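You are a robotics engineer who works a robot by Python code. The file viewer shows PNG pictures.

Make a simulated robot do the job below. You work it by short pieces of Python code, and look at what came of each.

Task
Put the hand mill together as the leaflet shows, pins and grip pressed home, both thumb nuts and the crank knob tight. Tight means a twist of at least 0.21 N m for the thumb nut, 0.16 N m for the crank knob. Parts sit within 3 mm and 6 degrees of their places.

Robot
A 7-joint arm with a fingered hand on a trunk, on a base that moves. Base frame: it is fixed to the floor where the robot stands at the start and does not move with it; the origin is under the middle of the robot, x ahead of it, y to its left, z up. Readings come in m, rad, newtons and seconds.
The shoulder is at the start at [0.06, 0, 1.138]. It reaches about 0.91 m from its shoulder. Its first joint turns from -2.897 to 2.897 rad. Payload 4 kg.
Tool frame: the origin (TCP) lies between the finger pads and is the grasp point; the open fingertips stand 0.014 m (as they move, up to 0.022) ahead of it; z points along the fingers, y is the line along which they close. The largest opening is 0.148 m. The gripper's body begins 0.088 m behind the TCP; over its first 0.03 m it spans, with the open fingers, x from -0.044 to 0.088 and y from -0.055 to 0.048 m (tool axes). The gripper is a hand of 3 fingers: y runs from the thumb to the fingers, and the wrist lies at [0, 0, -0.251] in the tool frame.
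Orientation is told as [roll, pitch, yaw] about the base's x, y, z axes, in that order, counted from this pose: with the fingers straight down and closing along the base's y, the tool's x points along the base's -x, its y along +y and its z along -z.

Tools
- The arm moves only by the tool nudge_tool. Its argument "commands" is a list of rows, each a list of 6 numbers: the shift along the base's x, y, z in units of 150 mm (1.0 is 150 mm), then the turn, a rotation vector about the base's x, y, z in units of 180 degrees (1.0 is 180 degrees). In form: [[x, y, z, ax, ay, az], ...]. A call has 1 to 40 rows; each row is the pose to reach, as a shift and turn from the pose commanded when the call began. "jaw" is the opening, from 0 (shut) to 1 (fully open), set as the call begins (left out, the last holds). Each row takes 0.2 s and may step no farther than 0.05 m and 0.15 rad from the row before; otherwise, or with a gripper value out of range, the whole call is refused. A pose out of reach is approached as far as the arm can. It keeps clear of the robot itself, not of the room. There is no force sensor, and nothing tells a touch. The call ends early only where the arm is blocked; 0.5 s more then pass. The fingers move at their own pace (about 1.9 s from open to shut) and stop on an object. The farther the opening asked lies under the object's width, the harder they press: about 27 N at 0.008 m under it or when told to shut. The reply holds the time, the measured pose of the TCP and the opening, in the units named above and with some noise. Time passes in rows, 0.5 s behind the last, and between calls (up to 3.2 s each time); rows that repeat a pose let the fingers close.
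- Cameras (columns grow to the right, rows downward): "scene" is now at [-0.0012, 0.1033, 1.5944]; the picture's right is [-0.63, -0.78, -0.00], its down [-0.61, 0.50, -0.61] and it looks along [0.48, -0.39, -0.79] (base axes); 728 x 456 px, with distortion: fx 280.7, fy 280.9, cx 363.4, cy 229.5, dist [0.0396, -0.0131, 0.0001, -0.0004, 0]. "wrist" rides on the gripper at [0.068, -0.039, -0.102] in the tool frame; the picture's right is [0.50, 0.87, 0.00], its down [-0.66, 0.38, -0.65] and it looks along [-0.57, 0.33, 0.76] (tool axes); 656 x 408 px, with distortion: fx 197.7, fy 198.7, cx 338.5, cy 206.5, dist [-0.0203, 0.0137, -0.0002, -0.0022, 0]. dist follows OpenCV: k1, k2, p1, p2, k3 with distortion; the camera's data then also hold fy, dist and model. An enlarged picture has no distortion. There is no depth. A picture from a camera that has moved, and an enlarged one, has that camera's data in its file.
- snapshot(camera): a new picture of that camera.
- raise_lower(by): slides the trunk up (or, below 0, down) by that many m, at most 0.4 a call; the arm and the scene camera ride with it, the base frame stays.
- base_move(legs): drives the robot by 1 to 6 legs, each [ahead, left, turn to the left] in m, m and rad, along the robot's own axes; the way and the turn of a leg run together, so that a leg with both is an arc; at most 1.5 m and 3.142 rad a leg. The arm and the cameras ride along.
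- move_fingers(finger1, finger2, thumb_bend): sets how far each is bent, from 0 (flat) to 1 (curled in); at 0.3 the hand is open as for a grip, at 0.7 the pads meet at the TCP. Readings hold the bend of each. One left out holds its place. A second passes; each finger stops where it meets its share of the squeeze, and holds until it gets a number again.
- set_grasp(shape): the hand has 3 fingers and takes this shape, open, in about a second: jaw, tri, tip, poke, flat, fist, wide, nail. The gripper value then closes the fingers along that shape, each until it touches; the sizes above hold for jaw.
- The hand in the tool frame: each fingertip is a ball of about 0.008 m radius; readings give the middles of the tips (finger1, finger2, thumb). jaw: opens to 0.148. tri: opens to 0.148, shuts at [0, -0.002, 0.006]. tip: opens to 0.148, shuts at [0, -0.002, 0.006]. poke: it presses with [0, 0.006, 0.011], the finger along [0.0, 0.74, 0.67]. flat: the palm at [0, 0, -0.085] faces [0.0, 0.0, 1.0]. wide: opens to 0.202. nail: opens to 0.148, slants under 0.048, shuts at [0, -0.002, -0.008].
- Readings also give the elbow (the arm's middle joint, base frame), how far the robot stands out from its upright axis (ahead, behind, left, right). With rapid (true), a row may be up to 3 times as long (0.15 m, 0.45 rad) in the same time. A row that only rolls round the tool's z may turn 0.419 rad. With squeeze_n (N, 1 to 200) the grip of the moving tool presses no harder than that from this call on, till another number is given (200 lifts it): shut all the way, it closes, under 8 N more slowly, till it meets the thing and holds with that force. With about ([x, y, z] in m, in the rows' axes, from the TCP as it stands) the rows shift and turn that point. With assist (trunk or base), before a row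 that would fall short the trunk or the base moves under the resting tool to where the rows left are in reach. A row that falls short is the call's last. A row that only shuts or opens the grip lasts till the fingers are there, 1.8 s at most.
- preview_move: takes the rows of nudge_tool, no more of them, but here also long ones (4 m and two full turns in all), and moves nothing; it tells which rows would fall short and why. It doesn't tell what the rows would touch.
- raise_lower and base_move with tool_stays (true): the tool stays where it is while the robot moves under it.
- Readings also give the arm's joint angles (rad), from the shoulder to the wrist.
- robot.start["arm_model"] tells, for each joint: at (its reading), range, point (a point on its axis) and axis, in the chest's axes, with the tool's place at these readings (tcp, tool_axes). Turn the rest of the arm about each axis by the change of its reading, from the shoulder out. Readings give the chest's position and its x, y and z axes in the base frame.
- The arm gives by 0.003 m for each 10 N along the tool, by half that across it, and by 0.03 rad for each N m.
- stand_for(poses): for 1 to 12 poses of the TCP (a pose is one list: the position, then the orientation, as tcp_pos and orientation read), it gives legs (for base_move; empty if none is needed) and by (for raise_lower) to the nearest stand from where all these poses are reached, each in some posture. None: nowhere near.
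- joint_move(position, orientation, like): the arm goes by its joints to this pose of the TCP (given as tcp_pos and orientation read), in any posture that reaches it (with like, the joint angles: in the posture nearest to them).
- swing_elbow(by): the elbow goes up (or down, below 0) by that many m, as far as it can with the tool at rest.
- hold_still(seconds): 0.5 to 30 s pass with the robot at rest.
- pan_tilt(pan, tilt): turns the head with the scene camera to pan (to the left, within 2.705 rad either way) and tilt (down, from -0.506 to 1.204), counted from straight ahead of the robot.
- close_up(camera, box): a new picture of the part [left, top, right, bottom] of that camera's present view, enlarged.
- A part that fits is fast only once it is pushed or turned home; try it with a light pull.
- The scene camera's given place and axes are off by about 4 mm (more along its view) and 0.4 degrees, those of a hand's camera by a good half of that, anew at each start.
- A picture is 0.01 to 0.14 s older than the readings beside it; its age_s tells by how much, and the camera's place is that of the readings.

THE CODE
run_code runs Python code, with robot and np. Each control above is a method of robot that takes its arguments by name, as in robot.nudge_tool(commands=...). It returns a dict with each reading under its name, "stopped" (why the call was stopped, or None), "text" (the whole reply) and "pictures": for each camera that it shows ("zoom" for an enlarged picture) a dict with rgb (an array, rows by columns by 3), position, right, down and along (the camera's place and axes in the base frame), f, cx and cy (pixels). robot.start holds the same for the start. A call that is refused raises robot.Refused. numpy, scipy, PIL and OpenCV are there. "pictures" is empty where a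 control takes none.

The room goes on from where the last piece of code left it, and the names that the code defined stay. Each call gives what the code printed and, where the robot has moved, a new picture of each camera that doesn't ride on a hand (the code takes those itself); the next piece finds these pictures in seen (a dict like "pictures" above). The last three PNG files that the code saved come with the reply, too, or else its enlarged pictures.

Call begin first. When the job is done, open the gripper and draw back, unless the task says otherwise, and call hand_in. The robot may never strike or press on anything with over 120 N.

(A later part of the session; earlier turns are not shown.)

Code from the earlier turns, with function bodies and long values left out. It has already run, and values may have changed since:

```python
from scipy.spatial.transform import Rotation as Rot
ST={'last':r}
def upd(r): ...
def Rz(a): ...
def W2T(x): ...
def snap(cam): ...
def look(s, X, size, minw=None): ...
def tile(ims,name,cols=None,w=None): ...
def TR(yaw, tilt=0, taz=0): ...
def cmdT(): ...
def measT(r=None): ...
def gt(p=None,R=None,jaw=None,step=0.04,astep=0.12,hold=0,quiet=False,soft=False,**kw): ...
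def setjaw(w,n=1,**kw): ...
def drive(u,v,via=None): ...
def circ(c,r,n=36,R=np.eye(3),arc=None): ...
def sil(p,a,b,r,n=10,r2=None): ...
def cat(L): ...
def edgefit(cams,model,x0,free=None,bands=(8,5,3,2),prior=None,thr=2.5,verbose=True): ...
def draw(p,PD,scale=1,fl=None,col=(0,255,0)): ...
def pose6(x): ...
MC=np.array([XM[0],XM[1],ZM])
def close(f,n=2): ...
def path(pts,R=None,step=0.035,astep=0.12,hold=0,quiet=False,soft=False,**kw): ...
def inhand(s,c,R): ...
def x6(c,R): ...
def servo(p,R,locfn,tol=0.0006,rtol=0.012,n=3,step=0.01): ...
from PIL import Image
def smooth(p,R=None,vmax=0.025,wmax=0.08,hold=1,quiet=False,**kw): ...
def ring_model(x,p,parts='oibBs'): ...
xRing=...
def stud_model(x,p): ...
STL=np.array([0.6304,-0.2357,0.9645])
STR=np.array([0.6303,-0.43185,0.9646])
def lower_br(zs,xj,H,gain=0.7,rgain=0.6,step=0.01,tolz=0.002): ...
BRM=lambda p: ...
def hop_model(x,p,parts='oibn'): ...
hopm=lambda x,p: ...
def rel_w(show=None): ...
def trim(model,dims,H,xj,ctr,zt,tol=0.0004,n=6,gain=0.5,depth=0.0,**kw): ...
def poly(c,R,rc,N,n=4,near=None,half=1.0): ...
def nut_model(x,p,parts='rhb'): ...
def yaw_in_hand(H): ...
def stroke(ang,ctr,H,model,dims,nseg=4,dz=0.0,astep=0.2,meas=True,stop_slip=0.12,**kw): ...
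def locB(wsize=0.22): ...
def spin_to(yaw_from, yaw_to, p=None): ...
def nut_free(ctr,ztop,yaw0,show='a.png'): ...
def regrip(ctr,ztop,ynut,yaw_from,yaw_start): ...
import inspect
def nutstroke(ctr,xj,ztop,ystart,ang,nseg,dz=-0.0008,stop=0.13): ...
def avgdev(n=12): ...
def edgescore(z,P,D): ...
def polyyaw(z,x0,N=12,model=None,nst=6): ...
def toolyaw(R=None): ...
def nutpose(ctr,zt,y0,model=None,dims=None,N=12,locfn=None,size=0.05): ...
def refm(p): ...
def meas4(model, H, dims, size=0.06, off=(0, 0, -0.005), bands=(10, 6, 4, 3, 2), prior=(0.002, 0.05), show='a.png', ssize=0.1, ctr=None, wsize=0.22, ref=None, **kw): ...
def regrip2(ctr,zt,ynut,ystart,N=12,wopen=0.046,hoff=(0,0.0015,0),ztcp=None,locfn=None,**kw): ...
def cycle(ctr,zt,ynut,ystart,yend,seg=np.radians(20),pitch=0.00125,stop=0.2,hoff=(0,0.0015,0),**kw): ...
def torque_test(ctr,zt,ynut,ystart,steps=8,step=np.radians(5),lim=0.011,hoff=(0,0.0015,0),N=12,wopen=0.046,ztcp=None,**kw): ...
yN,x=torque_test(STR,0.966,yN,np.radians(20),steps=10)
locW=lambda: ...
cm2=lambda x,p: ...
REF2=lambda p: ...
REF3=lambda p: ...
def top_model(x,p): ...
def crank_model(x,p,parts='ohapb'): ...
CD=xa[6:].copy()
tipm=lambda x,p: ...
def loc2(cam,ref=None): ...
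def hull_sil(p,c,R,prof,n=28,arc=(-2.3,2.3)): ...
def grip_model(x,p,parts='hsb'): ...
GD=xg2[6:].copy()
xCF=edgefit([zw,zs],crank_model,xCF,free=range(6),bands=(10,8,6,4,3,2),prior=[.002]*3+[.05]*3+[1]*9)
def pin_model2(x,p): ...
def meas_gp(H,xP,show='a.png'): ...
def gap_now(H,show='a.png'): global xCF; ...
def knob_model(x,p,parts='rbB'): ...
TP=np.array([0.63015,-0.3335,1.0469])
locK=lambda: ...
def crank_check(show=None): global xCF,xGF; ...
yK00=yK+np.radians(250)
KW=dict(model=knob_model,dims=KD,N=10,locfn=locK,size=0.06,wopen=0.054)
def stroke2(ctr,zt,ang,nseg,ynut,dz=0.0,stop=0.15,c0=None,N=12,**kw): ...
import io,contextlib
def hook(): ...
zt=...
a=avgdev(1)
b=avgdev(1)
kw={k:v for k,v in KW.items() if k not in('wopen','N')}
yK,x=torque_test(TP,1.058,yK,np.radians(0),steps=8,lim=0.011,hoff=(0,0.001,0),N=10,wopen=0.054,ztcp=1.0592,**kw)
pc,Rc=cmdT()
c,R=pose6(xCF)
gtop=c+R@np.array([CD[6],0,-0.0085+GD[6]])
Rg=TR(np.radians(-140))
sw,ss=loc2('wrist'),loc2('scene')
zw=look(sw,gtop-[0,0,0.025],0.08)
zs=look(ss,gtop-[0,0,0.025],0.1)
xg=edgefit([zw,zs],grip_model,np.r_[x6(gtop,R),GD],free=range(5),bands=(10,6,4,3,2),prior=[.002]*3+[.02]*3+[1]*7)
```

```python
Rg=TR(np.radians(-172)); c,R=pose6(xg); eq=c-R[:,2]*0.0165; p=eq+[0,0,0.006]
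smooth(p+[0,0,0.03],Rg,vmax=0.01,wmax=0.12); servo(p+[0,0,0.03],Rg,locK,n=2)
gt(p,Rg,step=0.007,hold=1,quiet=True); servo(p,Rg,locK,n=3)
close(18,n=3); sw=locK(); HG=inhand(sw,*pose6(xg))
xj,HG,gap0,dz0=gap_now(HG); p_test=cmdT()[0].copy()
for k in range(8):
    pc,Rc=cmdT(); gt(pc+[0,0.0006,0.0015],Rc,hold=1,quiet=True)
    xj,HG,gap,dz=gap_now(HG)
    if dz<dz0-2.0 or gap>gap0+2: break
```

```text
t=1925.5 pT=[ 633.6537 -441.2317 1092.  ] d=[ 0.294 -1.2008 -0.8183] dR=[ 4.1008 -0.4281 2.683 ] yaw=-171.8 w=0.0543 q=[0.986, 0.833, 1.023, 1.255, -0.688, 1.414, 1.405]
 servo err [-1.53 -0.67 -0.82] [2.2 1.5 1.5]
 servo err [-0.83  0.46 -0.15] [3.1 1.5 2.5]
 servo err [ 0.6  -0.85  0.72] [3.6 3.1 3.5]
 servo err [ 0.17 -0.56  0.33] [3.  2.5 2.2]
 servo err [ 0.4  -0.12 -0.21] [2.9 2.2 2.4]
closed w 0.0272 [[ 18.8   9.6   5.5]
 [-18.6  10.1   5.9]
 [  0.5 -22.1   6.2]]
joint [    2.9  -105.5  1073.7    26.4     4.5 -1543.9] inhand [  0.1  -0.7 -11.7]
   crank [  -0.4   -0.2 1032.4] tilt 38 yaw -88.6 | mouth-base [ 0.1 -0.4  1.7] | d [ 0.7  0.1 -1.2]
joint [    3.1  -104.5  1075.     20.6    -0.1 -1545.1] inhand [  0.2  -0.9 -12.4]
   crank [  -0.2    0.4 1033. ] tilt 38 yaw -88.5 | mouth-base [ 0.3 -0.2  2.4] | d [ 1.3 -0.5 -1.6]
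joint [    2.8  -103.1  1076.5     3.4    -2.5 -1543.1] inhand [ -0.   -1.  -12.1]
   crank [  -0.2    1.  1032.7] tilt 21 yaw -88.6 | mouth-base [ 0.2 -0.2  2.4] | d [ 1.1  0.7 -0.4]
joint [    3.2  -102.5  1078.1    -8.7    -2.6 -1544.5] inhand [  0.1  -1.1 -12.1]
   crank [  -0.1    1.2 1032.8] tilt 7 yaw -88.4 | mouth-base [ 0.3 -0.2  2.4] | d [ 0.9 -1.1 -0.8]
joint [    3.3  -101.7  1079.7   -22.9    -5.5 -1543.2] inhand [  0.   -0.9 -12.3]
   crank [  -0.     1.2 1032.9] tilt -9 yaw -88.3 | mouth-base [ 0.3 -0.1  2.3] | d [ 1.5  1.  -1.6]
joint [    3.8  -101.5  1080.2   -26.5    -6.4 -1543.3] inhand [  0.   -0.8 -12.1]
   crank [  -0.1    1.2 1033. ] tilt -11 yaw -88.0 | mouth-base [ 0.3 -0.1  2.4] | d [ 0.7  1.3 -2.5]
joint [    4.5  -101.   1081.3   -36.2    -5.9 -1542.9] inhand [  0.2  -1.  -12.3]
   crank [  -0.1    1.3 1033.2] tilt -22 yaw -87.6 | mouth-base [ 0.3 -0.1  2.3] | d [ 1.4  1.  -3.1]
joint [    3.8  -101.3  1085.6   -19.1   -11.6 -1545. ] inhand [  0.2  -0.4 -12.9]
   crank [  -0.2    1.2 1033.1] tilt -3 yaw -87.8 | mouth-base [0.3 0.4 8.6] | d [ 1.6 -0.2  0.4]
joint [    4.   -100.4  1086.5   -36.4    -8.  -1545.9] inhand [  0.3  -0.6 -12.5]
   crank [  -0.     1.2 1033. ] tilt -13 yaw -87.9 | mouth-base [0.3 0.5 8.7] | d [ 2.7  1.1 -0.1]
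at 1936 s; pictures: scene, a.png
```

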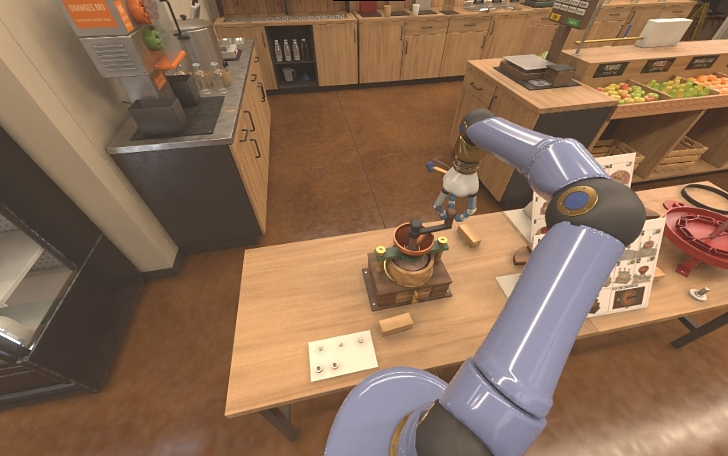

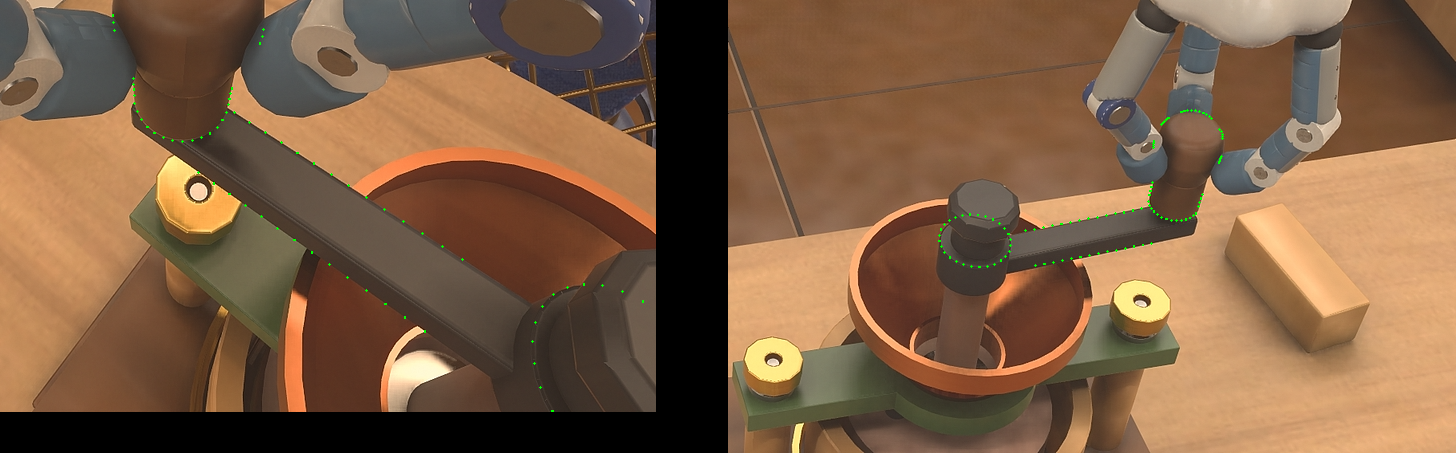

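```python
close(200,n=2)
for k in range(22):
    pc,Rc=cmdT()
    # keep the head over the pin's axis, and the crank near -89.5 degrees
    dv=np.clip((p_test[1]-pc[1]),-0.0006,0.0006); du=np.clip(p_test[0]-0.0012-pc[0],-0.0003,0.0003)
    gt(pc+[du,dv,-0.0015],Rc,hold=1,quiet=True)
    xj,HG,gap,dz=gap_now(HG)
    if dz>7.3 or HG[0][2]<-0.017: break
```

```text
closed w 0.0277 [[ 16.7  10.9   5.2]
 [-15.3  11.4   4.2]
 [  0.2 -19.8   6.1]]
joint [    5.   -101.5  1086.3   -16.1    -5.6 -1544.3] inhand [  0.5   0.2 -13.4]
   crank [  -0.1    1.2 1033.1] tilt -5 yaw -87.4 | mouth-base [0.4 0.4 9.1] | d [ 2.3  0.6 -0.1]
joint [    4.1  -102.   1084.8    -8.5    -4.2 -1543.3] inhand [  0.6   0.3 -13.5]
   crank [  -0.1    1.2 1033. ] tilt 9 yaw -87.9 | mouth-base [0.3 0.2 9.1] | d [ 2.2  1.1 -0.2]
joint [    2.9  -102.9  1083.7     2.6    -6.2 -1544.4] inhand [  0.4   0.6 -13.7]
   crank [  -0.1    1.1 1033.2] tilt 22 yaw -88.6 | mouth-base [ 0.4 -0.2  9.3] | d [ 1.9  0.8 -0.5]
joint [    2.2  -103.7  1081.8     6.3     1.3 -1543.2] inhand [  0.6   0.6 -13.2]
   crank [  -0.5    0.4 1033.1] tilt 36 yaw -88.9 | mouth-base [ 0.3 -0.3  8.9] | d [1.4 0.1 1.1]
joint [    2.2  -104.6  1080.7     6.      1.6 -1544.2] inhand [  0.4   0.5 -13. ]
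   crank [  -0.3   -0.2 1033.1] tilt 44 yaw -88.9 | mouth-base [ 0.2 -0.6  8.7] | d [ 0.3 -0.7  0.6]
joint [    1.6  -105.   1079.6    16.4     1.1 -1544.4] inhand [  0.6   0.7 -13.5]
   crank [  -0.5   -0.4 1033.1] tilt 43 yaw -89.1 | mouth-base [-0.  -0.3  7.5] | d [-1.  -0.2  0.8]
joint [    1.3  -105.6  1077.8    15.6    -5.6 -1544. ] inhand [  0.3   0.5 -13.2]
   crank [  -0.5   -0.4 1033.1] tilt 45 yaw -89.1 | mouth-base [ 0.1 -0.9  5.9] | d [-0.2  0.1  0.6]
joint [    1.5  -105.8  1076.2    15.3    -2.5 -1544. ] inhand [  0.5   0.4 -13.3]
   crank [  -0.6   -0.5 1033.2] tilt 45 yaw -89.2 | mouth-base [ 0.3 -1.   4.2] | d [ 0.   0.2 -0.5]
joint [    1.8  -105.3  1074.2     4.2     4.  -1543.2] inhand [  0.5   0.1 -12.8]
   crank [  -0.5   -0.5 1033.1] tilt 46 yaw -89.2 | mouth-base [ 0.2 -1.2  2.3] | d [-0.2  1.9  0.2]
joint [    1.4  -105.6  1074.1    15.1    -0.5 -1544.5] inhand [  0.3   0.5 -13.4]
   crank [  -0.5   -0.5 1033.1] tilt 48 yaw -89.3 | mouth-base [ 0.2 -0.9  2.4] | d [-0.2  1.8  1.4]
joint [    1.4  -105.9  1074.2    25.1     0.5 -1544.4] inhand [  0.3   0.6 -13.8]
   crank [  -0.5   -0.5 1033.1] tilt 46 yaw -89.4 | mouth-base [ 0.3 -0.7  2.4] | d [0.6 0.7 1.3]
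joint [    1.4  -105.9  1073.9    23.5     2.5 -1545. ] inhand [  0.4   0.6 -14.1]
   crank [  -0.4   -0.5 1033.1] tilt 47 yaw -89.5 | mouth-base [ 0.3 -0.8  2.2] | d [0.5 0.6 2.3]
joint [    1.3  -105.9  1073.     24.7     2.5 -1543.6] inhand [  0.5   0.6 -14.2]
   crank [  -0.4   -0.5 1033.1] tilt 52 yaw -89.4 | mouth-base [ 0.1 -0.7  1.8] | d [-0.1  1.4  4.2]
joint [    1.1  -106.3  1073.3    34.3     2.7 -1545.2] inhand [  0.8   1.1 -15.5]
   crank [  -0.6   -0.7 1033.2] tilt 55 yaw -89.5 | mouth-base [ 0.3 -0.5  2.3] | d [-1.1  1.9  4.4]
joint [    1.7  -105.9  1072.2    22.      3.4 -1542.8] inhand [  0.6   0.6 -14.7]
   crank [  -0.5   -0.6 1033.4] tilt 61 yaw -89.2 | mouth-base [ 0.2 -0.9  1.6] | d [0.  1.5 6.4]
joint [    2.3  -105.6  1072.4    20.2    13.7 -1541.7] inhand [  0.9   0.4 -16.2]
   crank [  -0.4   -0.5 1033.3] tilt 63 yaw -89.3 | mouth-base [ 0.3 -0.9  2.1] | d [0.7 0.3 6. ]
joint [    1.7  -105.8  1072.1    20.9     4.  -1542.7] inhand [  0.7   0.1 -17.9]
   crank [  -0.5   -0.5 1033.4] tilt 65 yaw -89.4 | mouth-base [ 0.4 -1.1  1.8] | d [ 0.1 -0.1  6. ]
at 1949 s; pictures: scene, a.png
```

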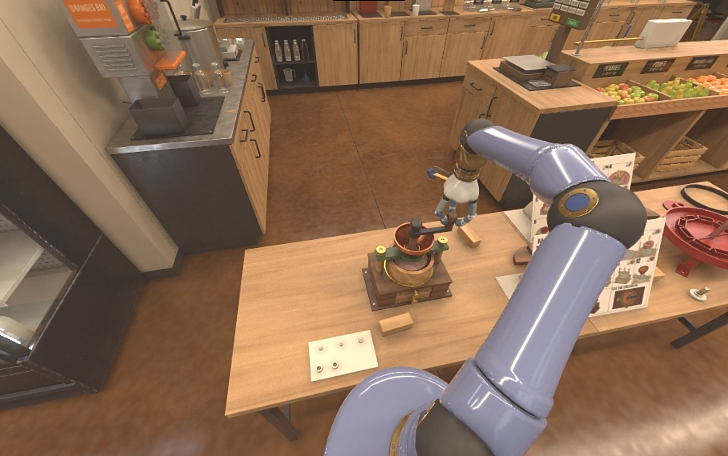

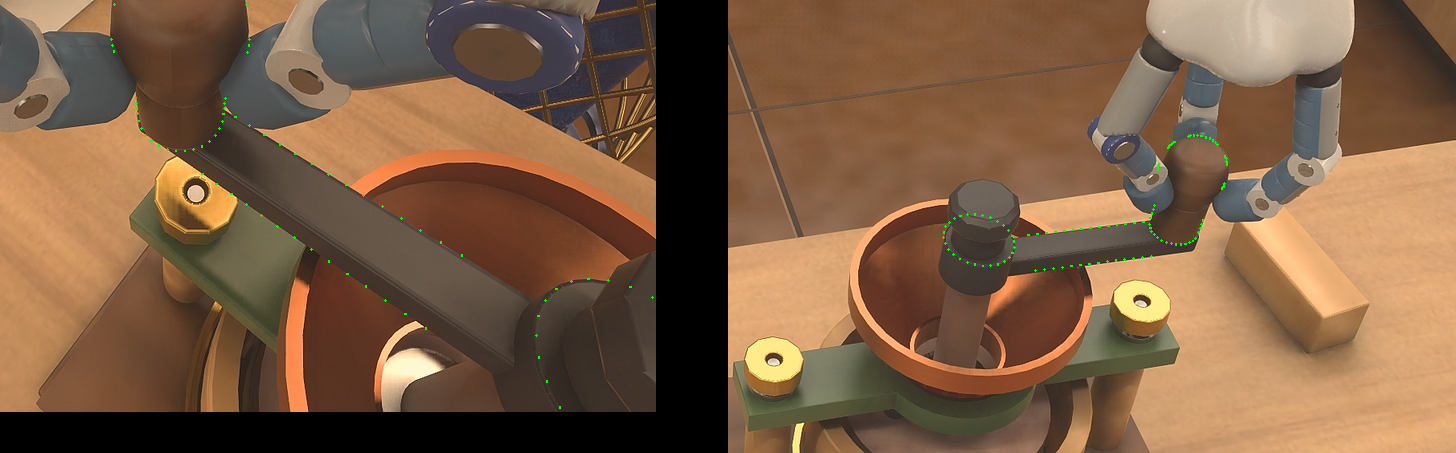

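```python
pc,Rc=cmdT(); gt(pc+[0,0,0.0055],Rc,step=0.003,hold=1)
setjaw(0.054,n=4)
pc,Rc=cmdT(); gt(pc+[0,0,0.012],Rc,step=0.004,hold=1,quiet=True)
sw,ss=loc2('wrist'),loc2('scene'); zw=look(sw,gtop-[0,0,0.025],0.08); zs=look(ss,gtop-[0,0,0.025],0.1)
xg=edgefit([zw,zs],grip_model,xg,free=range(5),bands=(10,6,4,3,2),prior=[.002]*3+[.02]*3+[1]*7)
c,R=pose6(xg); p=c-R[:,2]*0.011+[0,0,0.006]
gt(p,Rg,step=0.004,hold=1,quiet=True); servo(p,Rg,locK,n=3)
close(200,n=3); sw=locK(); HG=inhand(sw,*pose6(xg))
xj,HG,gap,dz=gap_now(HG); h0=HG[0][2]
for k in range(10):
    pc,Rc=cmdT(); gt(pc+[0,-0.0001,-0.0017],Rc,hold=1,quiet=True)
    xj,HG,gap,dz=gap_now(HG)
    if dz>8.6 or HG[0][2]<h0-0.006: break
upd(robot.hold_still(seconds=1.0)); print((measT()[0]-cmdT()[0])*1000)
```

```text
t=1949.8 pT=[ 631.8779 -439.7666 1055.6  ] d=[-0.6832 0.3865 0.996 ] dR=[ 4.242 -1.416 3.685] yaw=-171.8 w=0.0296 q=[1.0, 0.869, 1.014, 1.321, -0.724, 1.337, 1.435]
fit [  631.31  -440.15  1073.73    36.11    -1.59 -1543.85     9.08    14.29     7.05    15.82    17.29    11.98    53.2 ] inl [0.8, 0.78]
 servo err [-0.48  1.17 -1.09] [4.2 1.2 2.7]
 servo err [-0.76  0.05 -0.39] [ 4.6 -0.5  2.7]
 servo err [ 0.56 -0.09  0.66] [3.9 0.4 2. ]
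closed w 0.0248 [[ 14.5   9.4   4.9]
 [-16.7  11.1   4.9]
 [  0.2 -18.5   5.7]]
joint [    1.5  -105.7  1074.1    28.3     6.6 -1544. ] inhand [ 0.1 -0.4 -5. ]
   crank [  -0.4   -0.2 1033.3] tilt 51 yaw -89.5 | mouth-base [ 0.3 -0.7  2.6] | d [ 1.3 -0.4  0.6]
joint [    1.6  -105.6  1073.8    21.5    10.7 -1542.4] inhand [ 0.2 -0.6 -4.7]
   crank [  -0.3   -0.5 1033.3] tilt 54 yaw -89.6 | mouth-base [ 0.3 -0.7  2.5] | d [ 1.8 -0.3  0.8]
joint [    1.4  -105.8  1073.6    24.9     8.5 -1542.6] inhand [ 0.1 -0.5 -4.9]
   crank [  -0.3   -0.4 1033.3] tilt 56 yaw -89.7 | mouth-base [ 0.3 -0.7  2.6] | d [ 1.6 -0.2  2.2]
joint [    1.1  -106.2  1073.2    34.      6.6 -1542.6] inhand [ 0.  -0.2 -5.2]
   crank [  -0.3   -0.6 1033.3] tilt 59 yaw -89.8 | mouth-base [ 0.3 -0.6  2.5] | d [0.8 0.3 3.9]
joint [    1.7  -106.1  1072.8    30.7    10.3 -1542. ] inhand [ 0.2 -0.3 -5.3]
   crank [  -0.3   -0.6 1033.4] tilt 63 yaw -89.5 | mouth-base [ 0.2 -0.7  2.4] | d [1.1 0.2 5.3]
joint [    1.6  -106.5  1072.6    39.5     6.8 -1541.8] inhand [-0.1 -0.  -5.3]
   crank [  -0.3   -0.6 1033.3] tilt 64 yaw -89.5 | mouth-base [ 0.3 -0.7  2.5] | d [ 1.7 -2.   7.3]
joint [    1.3  -106.7  1072.5    42.9     2.5 -1543.5] inhand [-0.4  0.3 -5.2]
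   crank [  -0.2   -0.6 1033.3] tilt 66 yaw -89.7 | mouth-base [ 0.4 -0.7  2.5] | d [ 1.4 -1.8  8.5]
joint [    1.1  -106.5  1072.1    37.8     4.3 -1543. ] inhand [-0.2 -0.1 -5.2]
   crank [  -0.2   -0.6 1033.2] tilt 67 yaw -89.8 | mouth-base [ 0.3 -0.8  2.3] | d [ 0.9 -0.7 10.3]
[ 0.919  -0.6263 10.2022]
at 1962 s; pictures: scene, a.png
```

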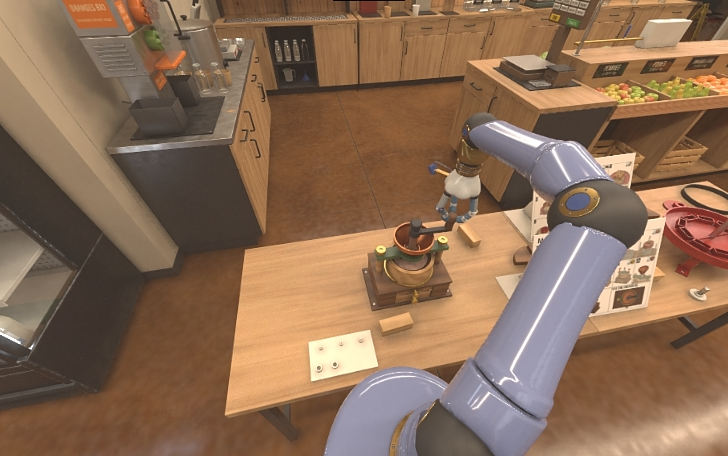

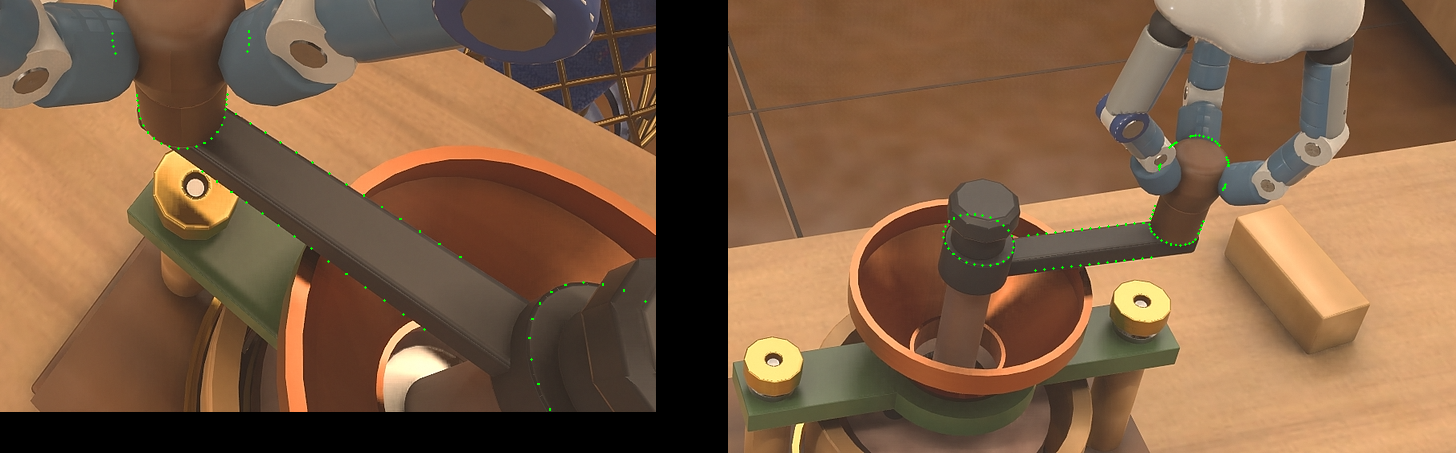

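```python
pc,Rc=cmdT(); gt(pc+[0,0.0008,0.0095],Rc,step=0.003,hold=1)
xj,HG,gap,dz=gap_now(HG)
for k in range(3):
    if xj[2]>1.0755 or dz<-1.2: break
    pc,Rc=cmdT(); gt(pc+[0,0.0005,0.0012],Rc,hold=1,quiet=True); xj,HG,gap,dz=gap_now(HG)
setjaw(0.054,n=4)
pc,Rc=cmdT(); smooth(pc+[0,0,0.05],Rc,vmax=0.012)
sw,ss=loc2('wrist'),loc2('scene'); zw=look(sw,gtop-[0,0,0.025],0.08); zs=look(ss,gtop-[0,0,0.025],0.1)
xg=edgefit([zw,zs],grip_model,xg,free=range(5),bands=(10,6,4,3,2),prior=[.002]*3+[.02]*3+[1]*7)
tile([draw(z,grip_model(xg,z)) for z in(zw,zs)],'a.png')
```

```text
t=1963.2 pT=[ 633.5557 -440.5314 1069.  ] d=[ 1.6729 -0.7925 2.0022] dR=[ 5.0908 -0.2901 1.6835] yaw=-171.9 w=0.0253 q=[0.991, 0.85, 1.007, 1.299, -0.702, 1.361, 1.419]
joint [    1.1  -105.7  1073.7    25.2     7.  -1544.1] inhand [ 0.2 -0.3 -4.9]
   crank [  -0.3   -0.5 1033.4] tilt 56 yaw -89.7 | mouth-base [ 0.3 -0.6  2.5] | d [ 1.7 -0.8  2. ]
joint [    0.8  -105.7  1073.9    29.6     0.8 -1544.1] inhand [-0.1 -0.1 -4.8]
   crank [  -0.4   -0.2 1033.3] tilt 52 yaw -89.7 | mouth-base [ 0.3 -0.5  2.5] | d [ 1.1 -0.4  1. ]
joint [    1.6  -104.7  1074.4    22.      5.6 -1540.1] inhand [-0.2 -0.1 -4.5]
   crank [  -0.3    0.5 1033.1] tilt 46 yaw -89.4 | mouth-base [ 0.2 -0.7  2.6] | d [ 0.5 -0.3  0. ]
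joint [    0.9  -103.8  1075.2    12.4     8.1 -1543. ] inhand [ 0.3 -0.6 -4.8]
   crank [  -0.5    0.8 1033. ] tilt 37 yaw -89.8 | mouth-base [ 0.2 -0.4  2.6] | d [ 0.7 -0.8  0.4]
t=1969.2 pT=[ 633.2728 -437.3866 1121.9  ] d=[1.39  0.8524 1.3022] dR=[ 5.0908 -0.2901 1.6835] yaw=-171.9 w=0.0535 q=[0.974, 0.808, 1.038, 1.192, -0.672, 1.485, 1.388]
fit [  631.28  -440.12  1073.78    33.99     0.96 -1543.85     9.08    14.29     7.05    15.82    17.29    11.98    53.2 ] inl [0.96, 0.68]
at 1969 s; pictures: scene, a.png
```

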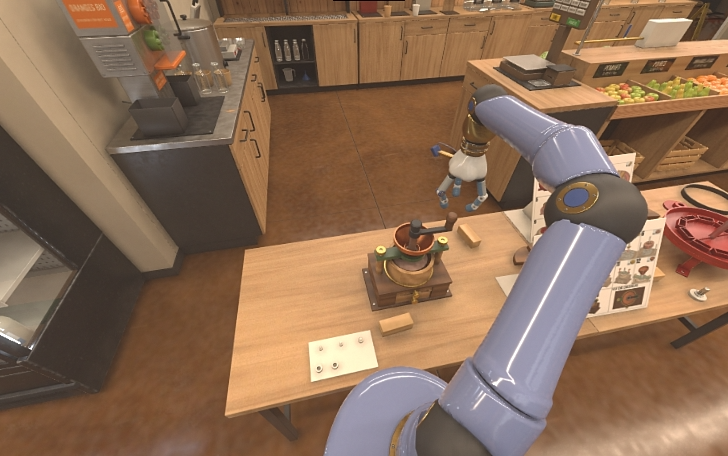

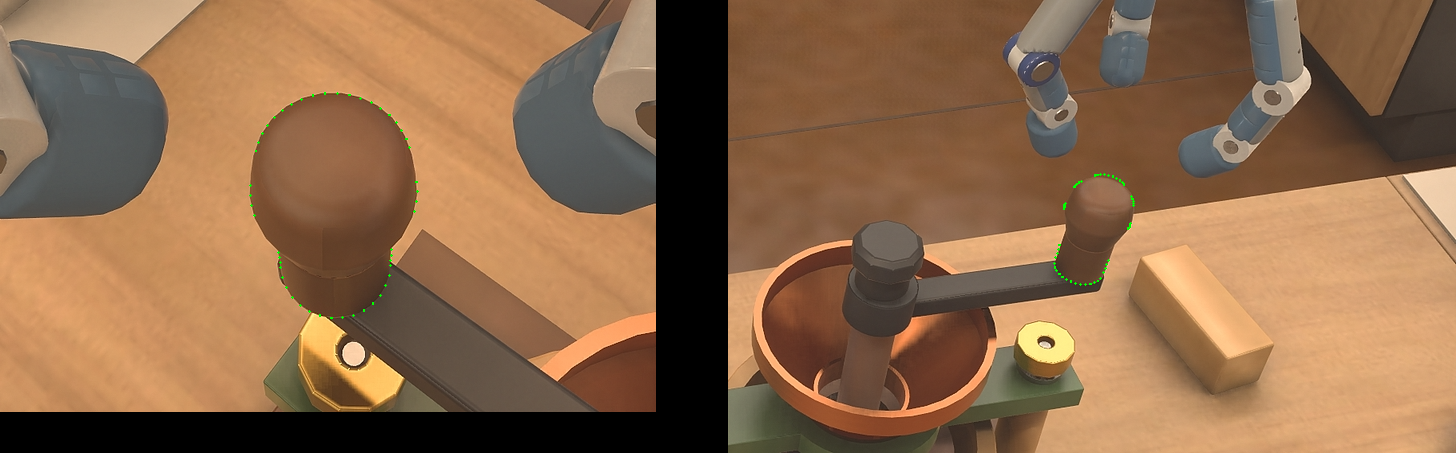

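```python
smooth([TP[0],TP[1],1.115],TR(np.radians(-150)),vmax=0.02,wmax=0.12)
smooth([TP[0],TP[1],1.0595],TR(np.radians(-150)),vmax=0.012)
ST['yawnow']=np.radians(-150)
x,sw,zw,sc=nutpose(TP,1.058,yK,N=10,**kw); print('knob',x[:3]*1000,'turned since',np.degrees((x[5]-yK+np.pi/10)%(np.pi/5)-np.pi/10))
yK,x=torque_test(TP,1.058,yK,np.radians(-130),steps=5,step=np.radians(4),lim=0.010,hoff=(0,0.001,0),N=10,wopen=0.054,ztcp=1.0592,**kw)
pc,Rc=cmdT(); smooth(pc+[0,0,0.055],Rc,vmax=0.012)
```

```text
t=1971.3 pT=[ 631.7808 -333.7378 1116.8  ] d=[ 1.6308 -0.2378 1.8  ] dR=[-2.5974 -1.5012 0.8939] yaw=-149.9 w=0.0535 q=[0.93, 0.752, 1.161, 1.41, -0.691, 1.417, 1.272]
t=1973.2 pT=[ 629.4046 -333.799 1058.3  ] d=[-0.7454 -0.299 -1.2  ] dR=[-2.5989 -1.4986 -1.1061] yaw=-150.1 w=0.0535 q=[0.937, 0.81, 1.121, 1.52, -0.749, 1.286, 1.321]
knob [ 630.368  -333.4613 1057.8952] turned since -0.21879541502862646
 servo err [-0.17 -0.07 -0.39] [-3.4 -2.6  1.3]
avg dR [-1.3  0.5  0.2] sd [0. 0. 0.] q7 1.426 dp [0.4 1.  0.6] tips [[30.0, 16.9, 6.4], [-30.5, 17.3, 6.0], [-0.5, -34.9, 6.0]]
closed w 0.0287 [[ 19.6  10.6   5.5]
 [-18.9  12.1   6.1]
 [ -0.4 -19.8   5.4]]
avg dR [-0.4  0.9  4.2] sd [0. 0. 0.] q7 1.424 dp [ 0.6 -0.7 -0.4] tips [[19.6, 10.6, 5.5], [-19.5, 12.5, 5.0], [-0.4, -19.8, 5.4]]
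  hand   -4.0   -8.0  -12.0
  lag     3.3    7.7   11.3
  dRz     9.1    6.7   14.5
  dxy     0.9    0.8    0.8
  dz     -0.4   -0.5   -0.4
  z    1057.9 1057.9 1058.0
  q7      1.5    1.6    1.6
  hook    0.0    0.0    0.0
avg dR [-3.9  4.3 12.5] sd [0. 0. 0.] q7 1.611 dp [ 0.4 -0.7 -0.4] tips [[19.5, 7.3, 5.1], [-19.0, 13.1, 4.7], [-0.4, -19.8, 5.4]]
avg dR [-1.7  3.7  2.5] sd [0. 0. 0.] q7 1.618 dp [ 0.8 -1.  -0.3] tips [[30.1, 17.0, 6.2], [-29.3, 18.8, 5.5], [-0.7, -35.0, 5.7]]
spring back [-2.2  0.6 10. ] torque 0.33 part turned -0.7 twist
t=1985.4 pT=[ 632.821 -332.2928 1114.1  ] d=[3.0332 0.2907 0.2921] dR=[-1.7451 3.7356 2.5039] yaw=-168.9 w=0.0545 q=[0.902, 0.723, 1.096, 1.41, -0.642, 1.395, 1.574]
at 1985 s; pictures: scene, a.png
```

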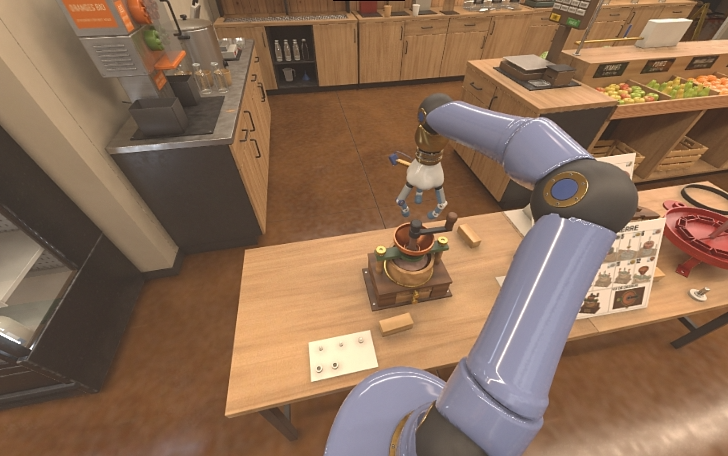

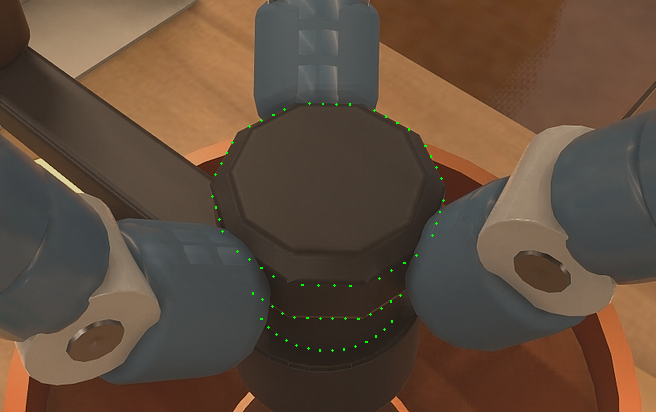

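```python
smooth([0.62,-0.225,1.115],TR(np.radians(-150)),vmax=0.025,jaw=0.10/0.148)
smooth([0.645,-0.20,1.07],TR(np.radians(-150)),vmax=0.02)
xl,sw,zl,sc=nutpose(STL,0.9657,-1.71,locfn=locK); print('left',xl[:3]*1000,np.degrees((xl[5]+1.705+np.pi/12)%(np.pi/6)-np.pi/12),sc)
smooth([0.63,-0.225,1.125],TR(np.radians(-150)),vmax=0.025)
smooth([0.63,-0.42,1.125],TR(np.radians(-195)),vmax=0.025)
xr,sw,zr,sc=nutpose(STR,0.9657,yN,locfn=locK); print('right',xr[:3]*1000,np.degrees((xr[5]-yN+np.pi/12)%(np.pi/6)-np.pi/12),sc)
tile([draw(zl,nut_model(xl,zl)),draw(zr,nut_model(xr,zr))],'a.png')
```

```text
t=1987.3 pT=[ 622.5241 -223.3786 1116.2  ] d=[2.5241 1.6214 1.2  ] dR=[ 0.135 -2.232  0.8929] yaw=-149.9 w=0.0993 q=[0.794, 0.693, 1.197, 1.527, -0.653, 1.368, 1.503]
t=1988.6 pT=[ 645.7856 -199.3898 1069.4  ] d=[ 0.7856 0.6102 -0.6  ] dR=[ 1.3662 -0.3654 0.8944] yaw=-149.9 w=0.0993 q=[0.658, 0.784, 1.101, 1.494, -0.709, 1.302, 1.562]
left [ 629.555  -237.7646  963.9521] -3.6015507679195613 9.192161
t=1989.8 pT=[ 629.9872 -225.0762 1124.  ] d=[-0.0128 -0.0762 -1.  ] dR=[ 2.8644 -2.9657 -1.1041] yaw=-150.1 w=0.0993 q=[0.759, 0.698, 1.173, 1.466, -0.642, 1.4, 1.48]
t=1993.3 pT=[ 631.3077 -421.1968 1125.6  ] d=[ 1.3077 -1.1968 0.6  ] dR=[7.3376 4.2614 5.0887] yaw=165.3 w=0.0993 q=[0.932, 0.747, 0.96, 1.227, -0.59, 1.456, 1.782]
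right [ 629.3398 -432.1651  963.7803] 2.0311744915908756 5.1670165
at 1993 s; pictures: scene, a.png
```

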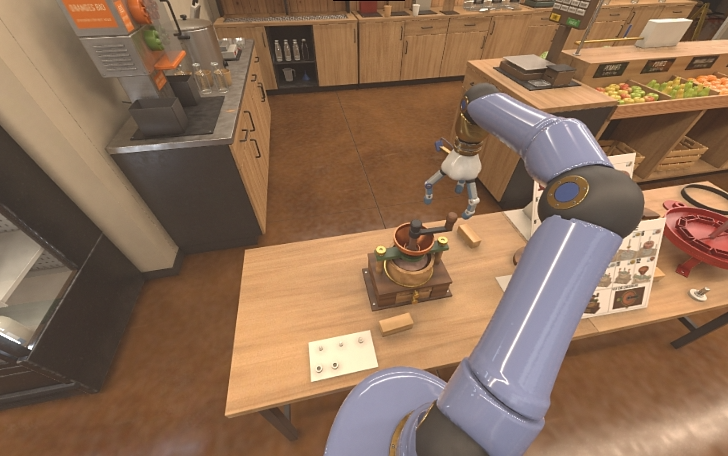

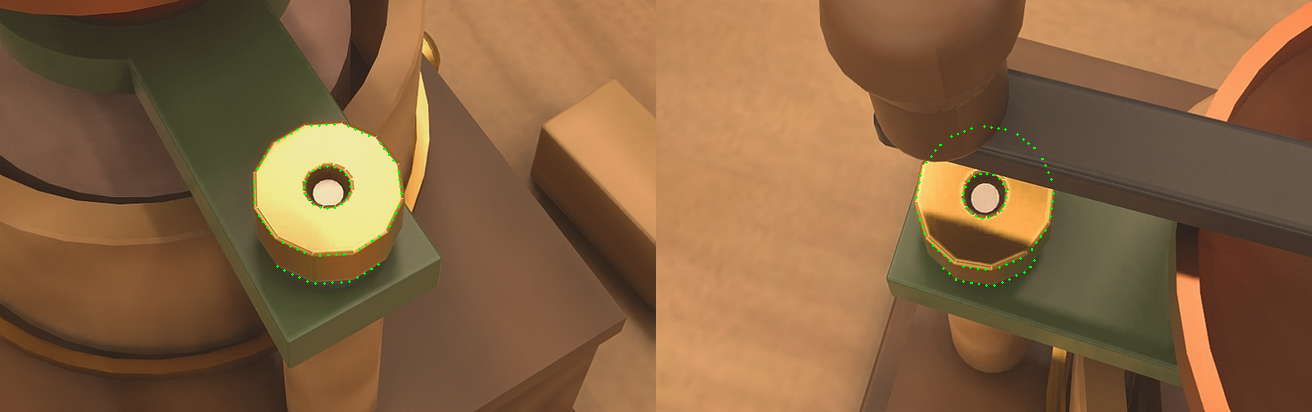

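```python
smooth([0.56,-0.25,1.13],TR(np.radians(-120)),vmax=0.03,wmax=0.13)
drive(-0.02,-0.28)
Rt=TR(np.radians(-60),np.radians(45),np.radians(-30))
smooth([0.47,-0.26,1.10],Rt,vmax=0.025,wmax=0.12,jaw=1.0)
smooth([0.47,-0.26,1.016],Rt,vmax=0.02)
sw=snap('wrist'); z1=look(sw,[0.63,-0.38,1.04],0.10)
smooth([0.47,-0.26,0.94],Rt,vmax=0.02)
s2=snap('wrist'); z2=look(s2,[0.63,-0.334,0.95],0.14); z3=look(s2,[0.60,-0.334,0.83],0.20)
tile([Image.fromarray(z['rgb']).rotate(180) for z in(s2,z1,z2,z3)],'b.png',cols=2)
```

```text
t=1996.8 pT=[ 562.103 -251.3238 1131.3  ] d=[ 2.103 -1.3238 1.3  ] dR=[-1.0032 -1.7302 -3.7049] yaw=-120.2 w=0.0993 q=[1.101, 0.628, 1.436, 1.742, -0.642, 1.354, 0.988]
robot [-0.0183 -0.2797  1.1526] head -0.000806145650021628 None t=1998.6 pT=[ 462.5198 -321.3759 1131.8  ] d=[0. 0. 0.] dR=[0. 0. 0.] yaw=-120.2 w=0.0993 q=[1.105, 0.627, 1.438, 1.742, -0.639, 1.354, 0.988]
t=2002.4 pT=[ 469.3231 -259.4634 1098.2  ] d=[-0.6769 0.5366 -1.8  ] dR=[ 0.9894 -2.4594 -1.7292] yaw=-60.1 w=0.1479 q=[0.997, 0.295, 1.508, 2.354, -1.464, 0.916, 1.0]
t=2004.2 pT=[ 470.2413 -258.678 1013.8  ] d=[ 0.2413 1.322 -2.2  ] dR=[ 0.987 -2.4604 -3.7292] yaw=-60.3 w=0.1479 q=[0.632, 0.562, 1.155, 2.426, -1.801, 1.082, 1.321]
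t=2005.8 pT=[ 470.1601 -259.1178 936.8  ] d=[ 0.1601 0.8822 -3.2  ] dR=[ 0.4306 -0.9804 -4.9539] yaw=-60.3 w=0.1479 q=[0.475, 0.817, 0.949, 2.429, -2.054, 1.23, 1.515]
at 2006 s; pictures: scene, b.png
```

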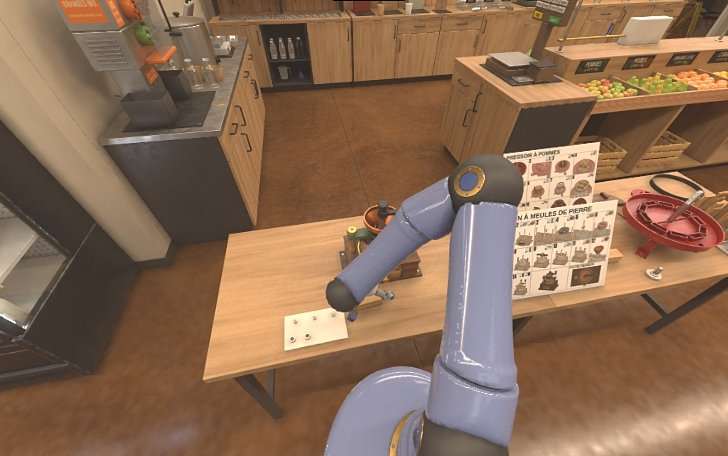

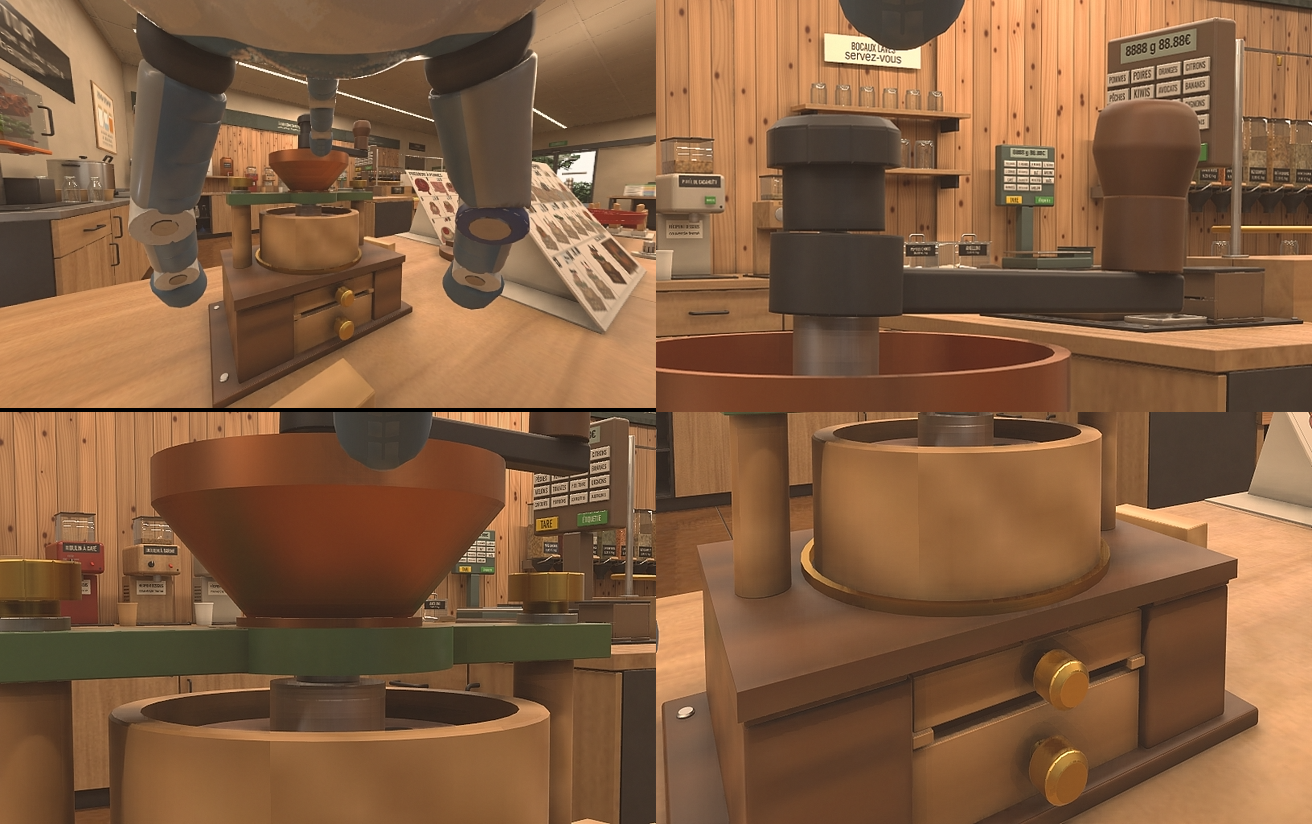

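```python
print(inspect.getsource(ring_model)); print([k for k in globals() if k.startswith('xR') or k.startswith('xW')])
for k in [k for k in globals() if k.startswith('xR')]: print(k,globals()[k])
smooth([0.45,-0.24,1.08],Rt,vmax=0.025)
smooth([0.50,-0.16,1.06],TR(np.radians(-100),np.radians(10),np.radians(-60)),vmax=0.025,wmax=0.12)
sw,ss=loc2('wrist'),loc2('scene'); zw=look(sw,[MC[0],MC[1],0.9],0.2); zs=look(ss,[MC[0],MC[1],0.9],0.2)
tile([Image.fromarray(zw['rgb']).rotate(180),zs],'b.png')
```

```text
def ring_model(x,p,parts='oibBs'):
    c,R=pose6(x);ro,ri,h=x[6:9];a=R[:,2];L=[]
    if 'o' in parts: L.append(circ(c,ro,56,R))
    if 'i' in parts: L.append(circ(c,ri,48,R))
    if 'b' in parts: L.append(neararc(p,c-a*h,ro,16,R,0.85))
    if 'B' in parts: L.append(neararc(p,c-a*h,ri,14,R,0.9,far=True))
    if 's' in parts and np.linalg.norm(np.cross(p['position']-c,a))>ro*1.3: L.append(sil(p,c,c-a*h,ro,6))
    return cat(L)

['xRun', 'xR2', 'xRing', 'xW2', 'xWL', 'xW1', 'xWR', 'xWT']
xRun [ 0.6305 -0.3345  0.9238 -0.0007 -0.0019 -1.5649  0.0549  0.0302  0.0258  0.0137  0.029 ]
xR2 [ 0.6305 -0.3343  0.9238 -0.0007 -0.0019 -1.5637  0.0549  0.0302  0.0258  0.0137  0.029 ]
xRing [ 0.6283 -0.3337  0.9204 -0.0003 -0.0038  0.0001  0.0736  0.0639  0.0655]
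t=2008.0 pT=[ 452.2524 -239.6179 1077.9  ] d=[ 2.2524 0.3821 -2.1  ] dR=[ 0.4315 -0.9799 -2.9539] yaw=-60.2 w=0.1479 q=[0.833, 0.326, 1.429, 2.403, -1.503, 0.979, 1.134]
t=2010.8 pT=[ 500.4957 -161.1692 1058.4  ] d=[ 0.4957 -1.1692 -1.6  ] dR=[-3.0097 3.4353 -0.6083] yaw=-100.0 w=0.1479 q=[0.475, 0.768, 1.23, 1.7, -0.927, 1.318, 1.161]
at 2011 s; pictures: scene, b.png
```

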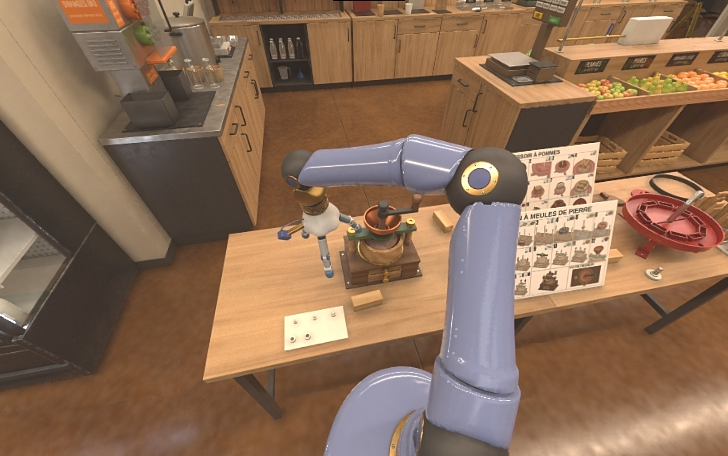

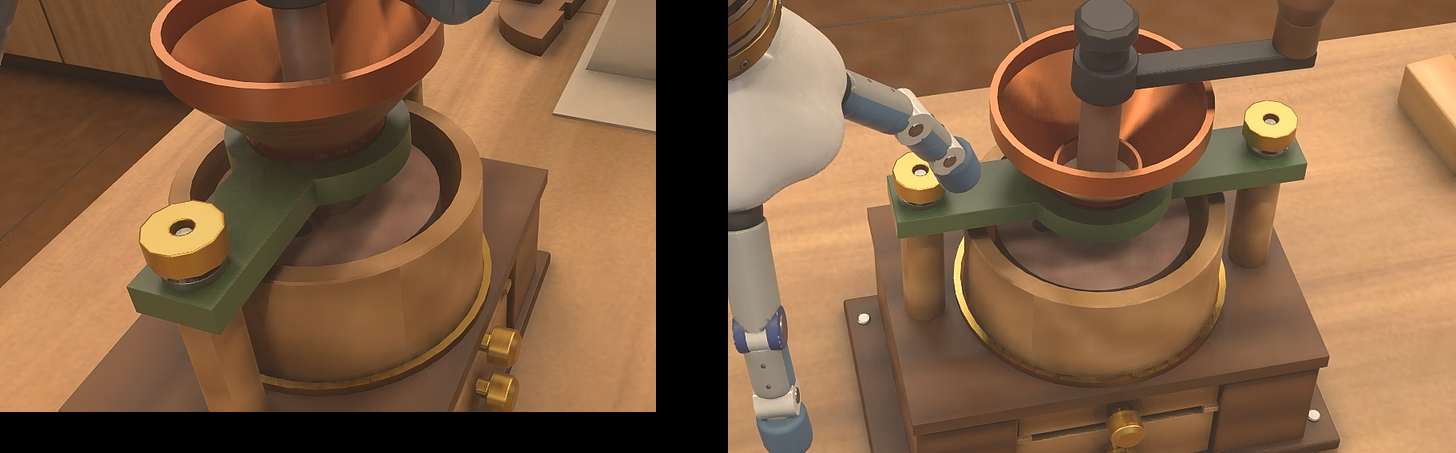

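```python
def ringm(x,p):
    c,R=pose6(x);ro,ri,h=x[6:9];a=R[:,2]
    return cat([circ(c,ro,24,R,(np.radians(115),np.radians(262))),circ(c,ri,24,R,(np.radians(125),np.radians(262))),sil(p,c-a*0.004,c-a*(h-0.012),ro,6)])
def ring_now(x0,show='b.png'):
    sw,ss=loc2('wrist'),loc2('scene'); zw=look(sw,[MC[0]-0.02,MC[1],0.9],0.17); zs=look(ss,[MC[0],MC[1],0.9],0.17)
    out=[edgefit(c,ringm,x0,free=[0,1],bands=(8,5,3,2),prior=[.003]*9,verbose=False) for c in([zw],[zs],[zw,zs])]
    print('ring off (wrist, scene, both)',[((x[:2]-MC[:2])*1000).round(1).tolist() for x in out])
    tile([draw(z,ringm(out[2],z)) for z in(zw,zs)],show); return out
o=ring_now(xRing)
```

```text
ring off (wrist, scene, both) [[-2.1, 0.2], [-2.3, 0.1], [-2.1, 0.2]]
at 2011 s; pictures: b.png
```

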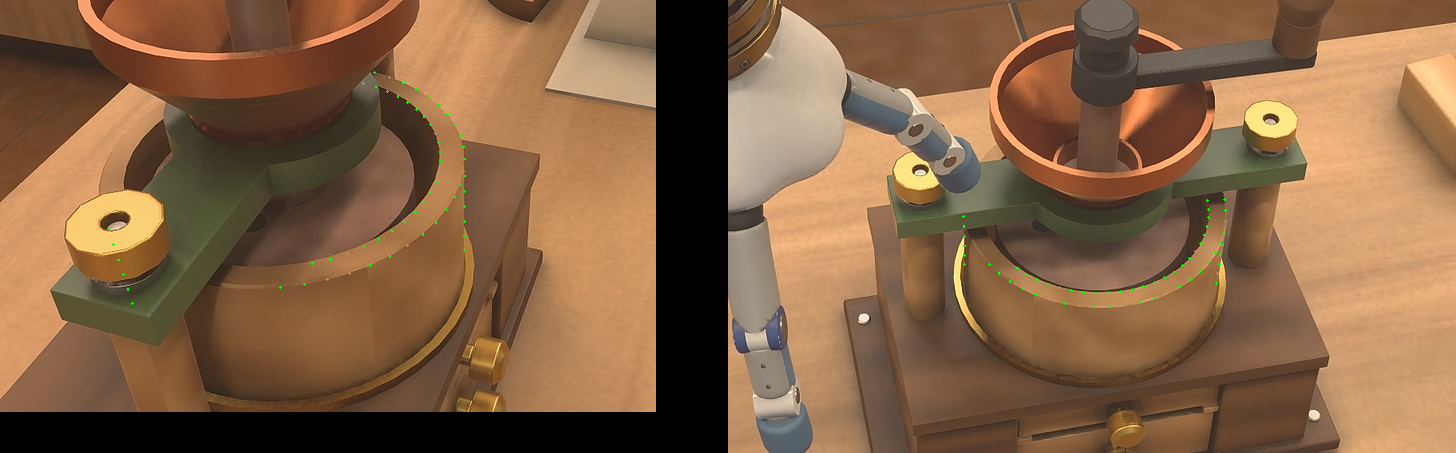

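```python
smooth([0.44,-0.05,1.14],TR(np.radians(-100)),vmax=0.03,wmax=0.12,jaw=1.0)
upd(robot.hold_still(seconds=2.0)); print(ST['last']['grip_width'])
ss=loc2('scene'); xc=crank_check()
z=look(ss,[MC[0]-0.03,MC[1],0.90],0.42); Image.fromarray(z['rgb']).resize((1456,906),Image.LANCZOS).save('b.png')
```

```text
t=2012.8 pT=[ 440.5739 -48.3593 1139.7  ] d=[ 0.5739 1.6407 -0.3  ] dR=[-3.7649 1.6809 -0.7727] yaw=-100.0 w=0.1479 q=[0.339, 0.7, 1.36, 1.571, -0.691, 1.44, 1.243]
0.1479
   crank yaw -91.0 tilt 15
at 2015 s; pictures: scene, b.png
```

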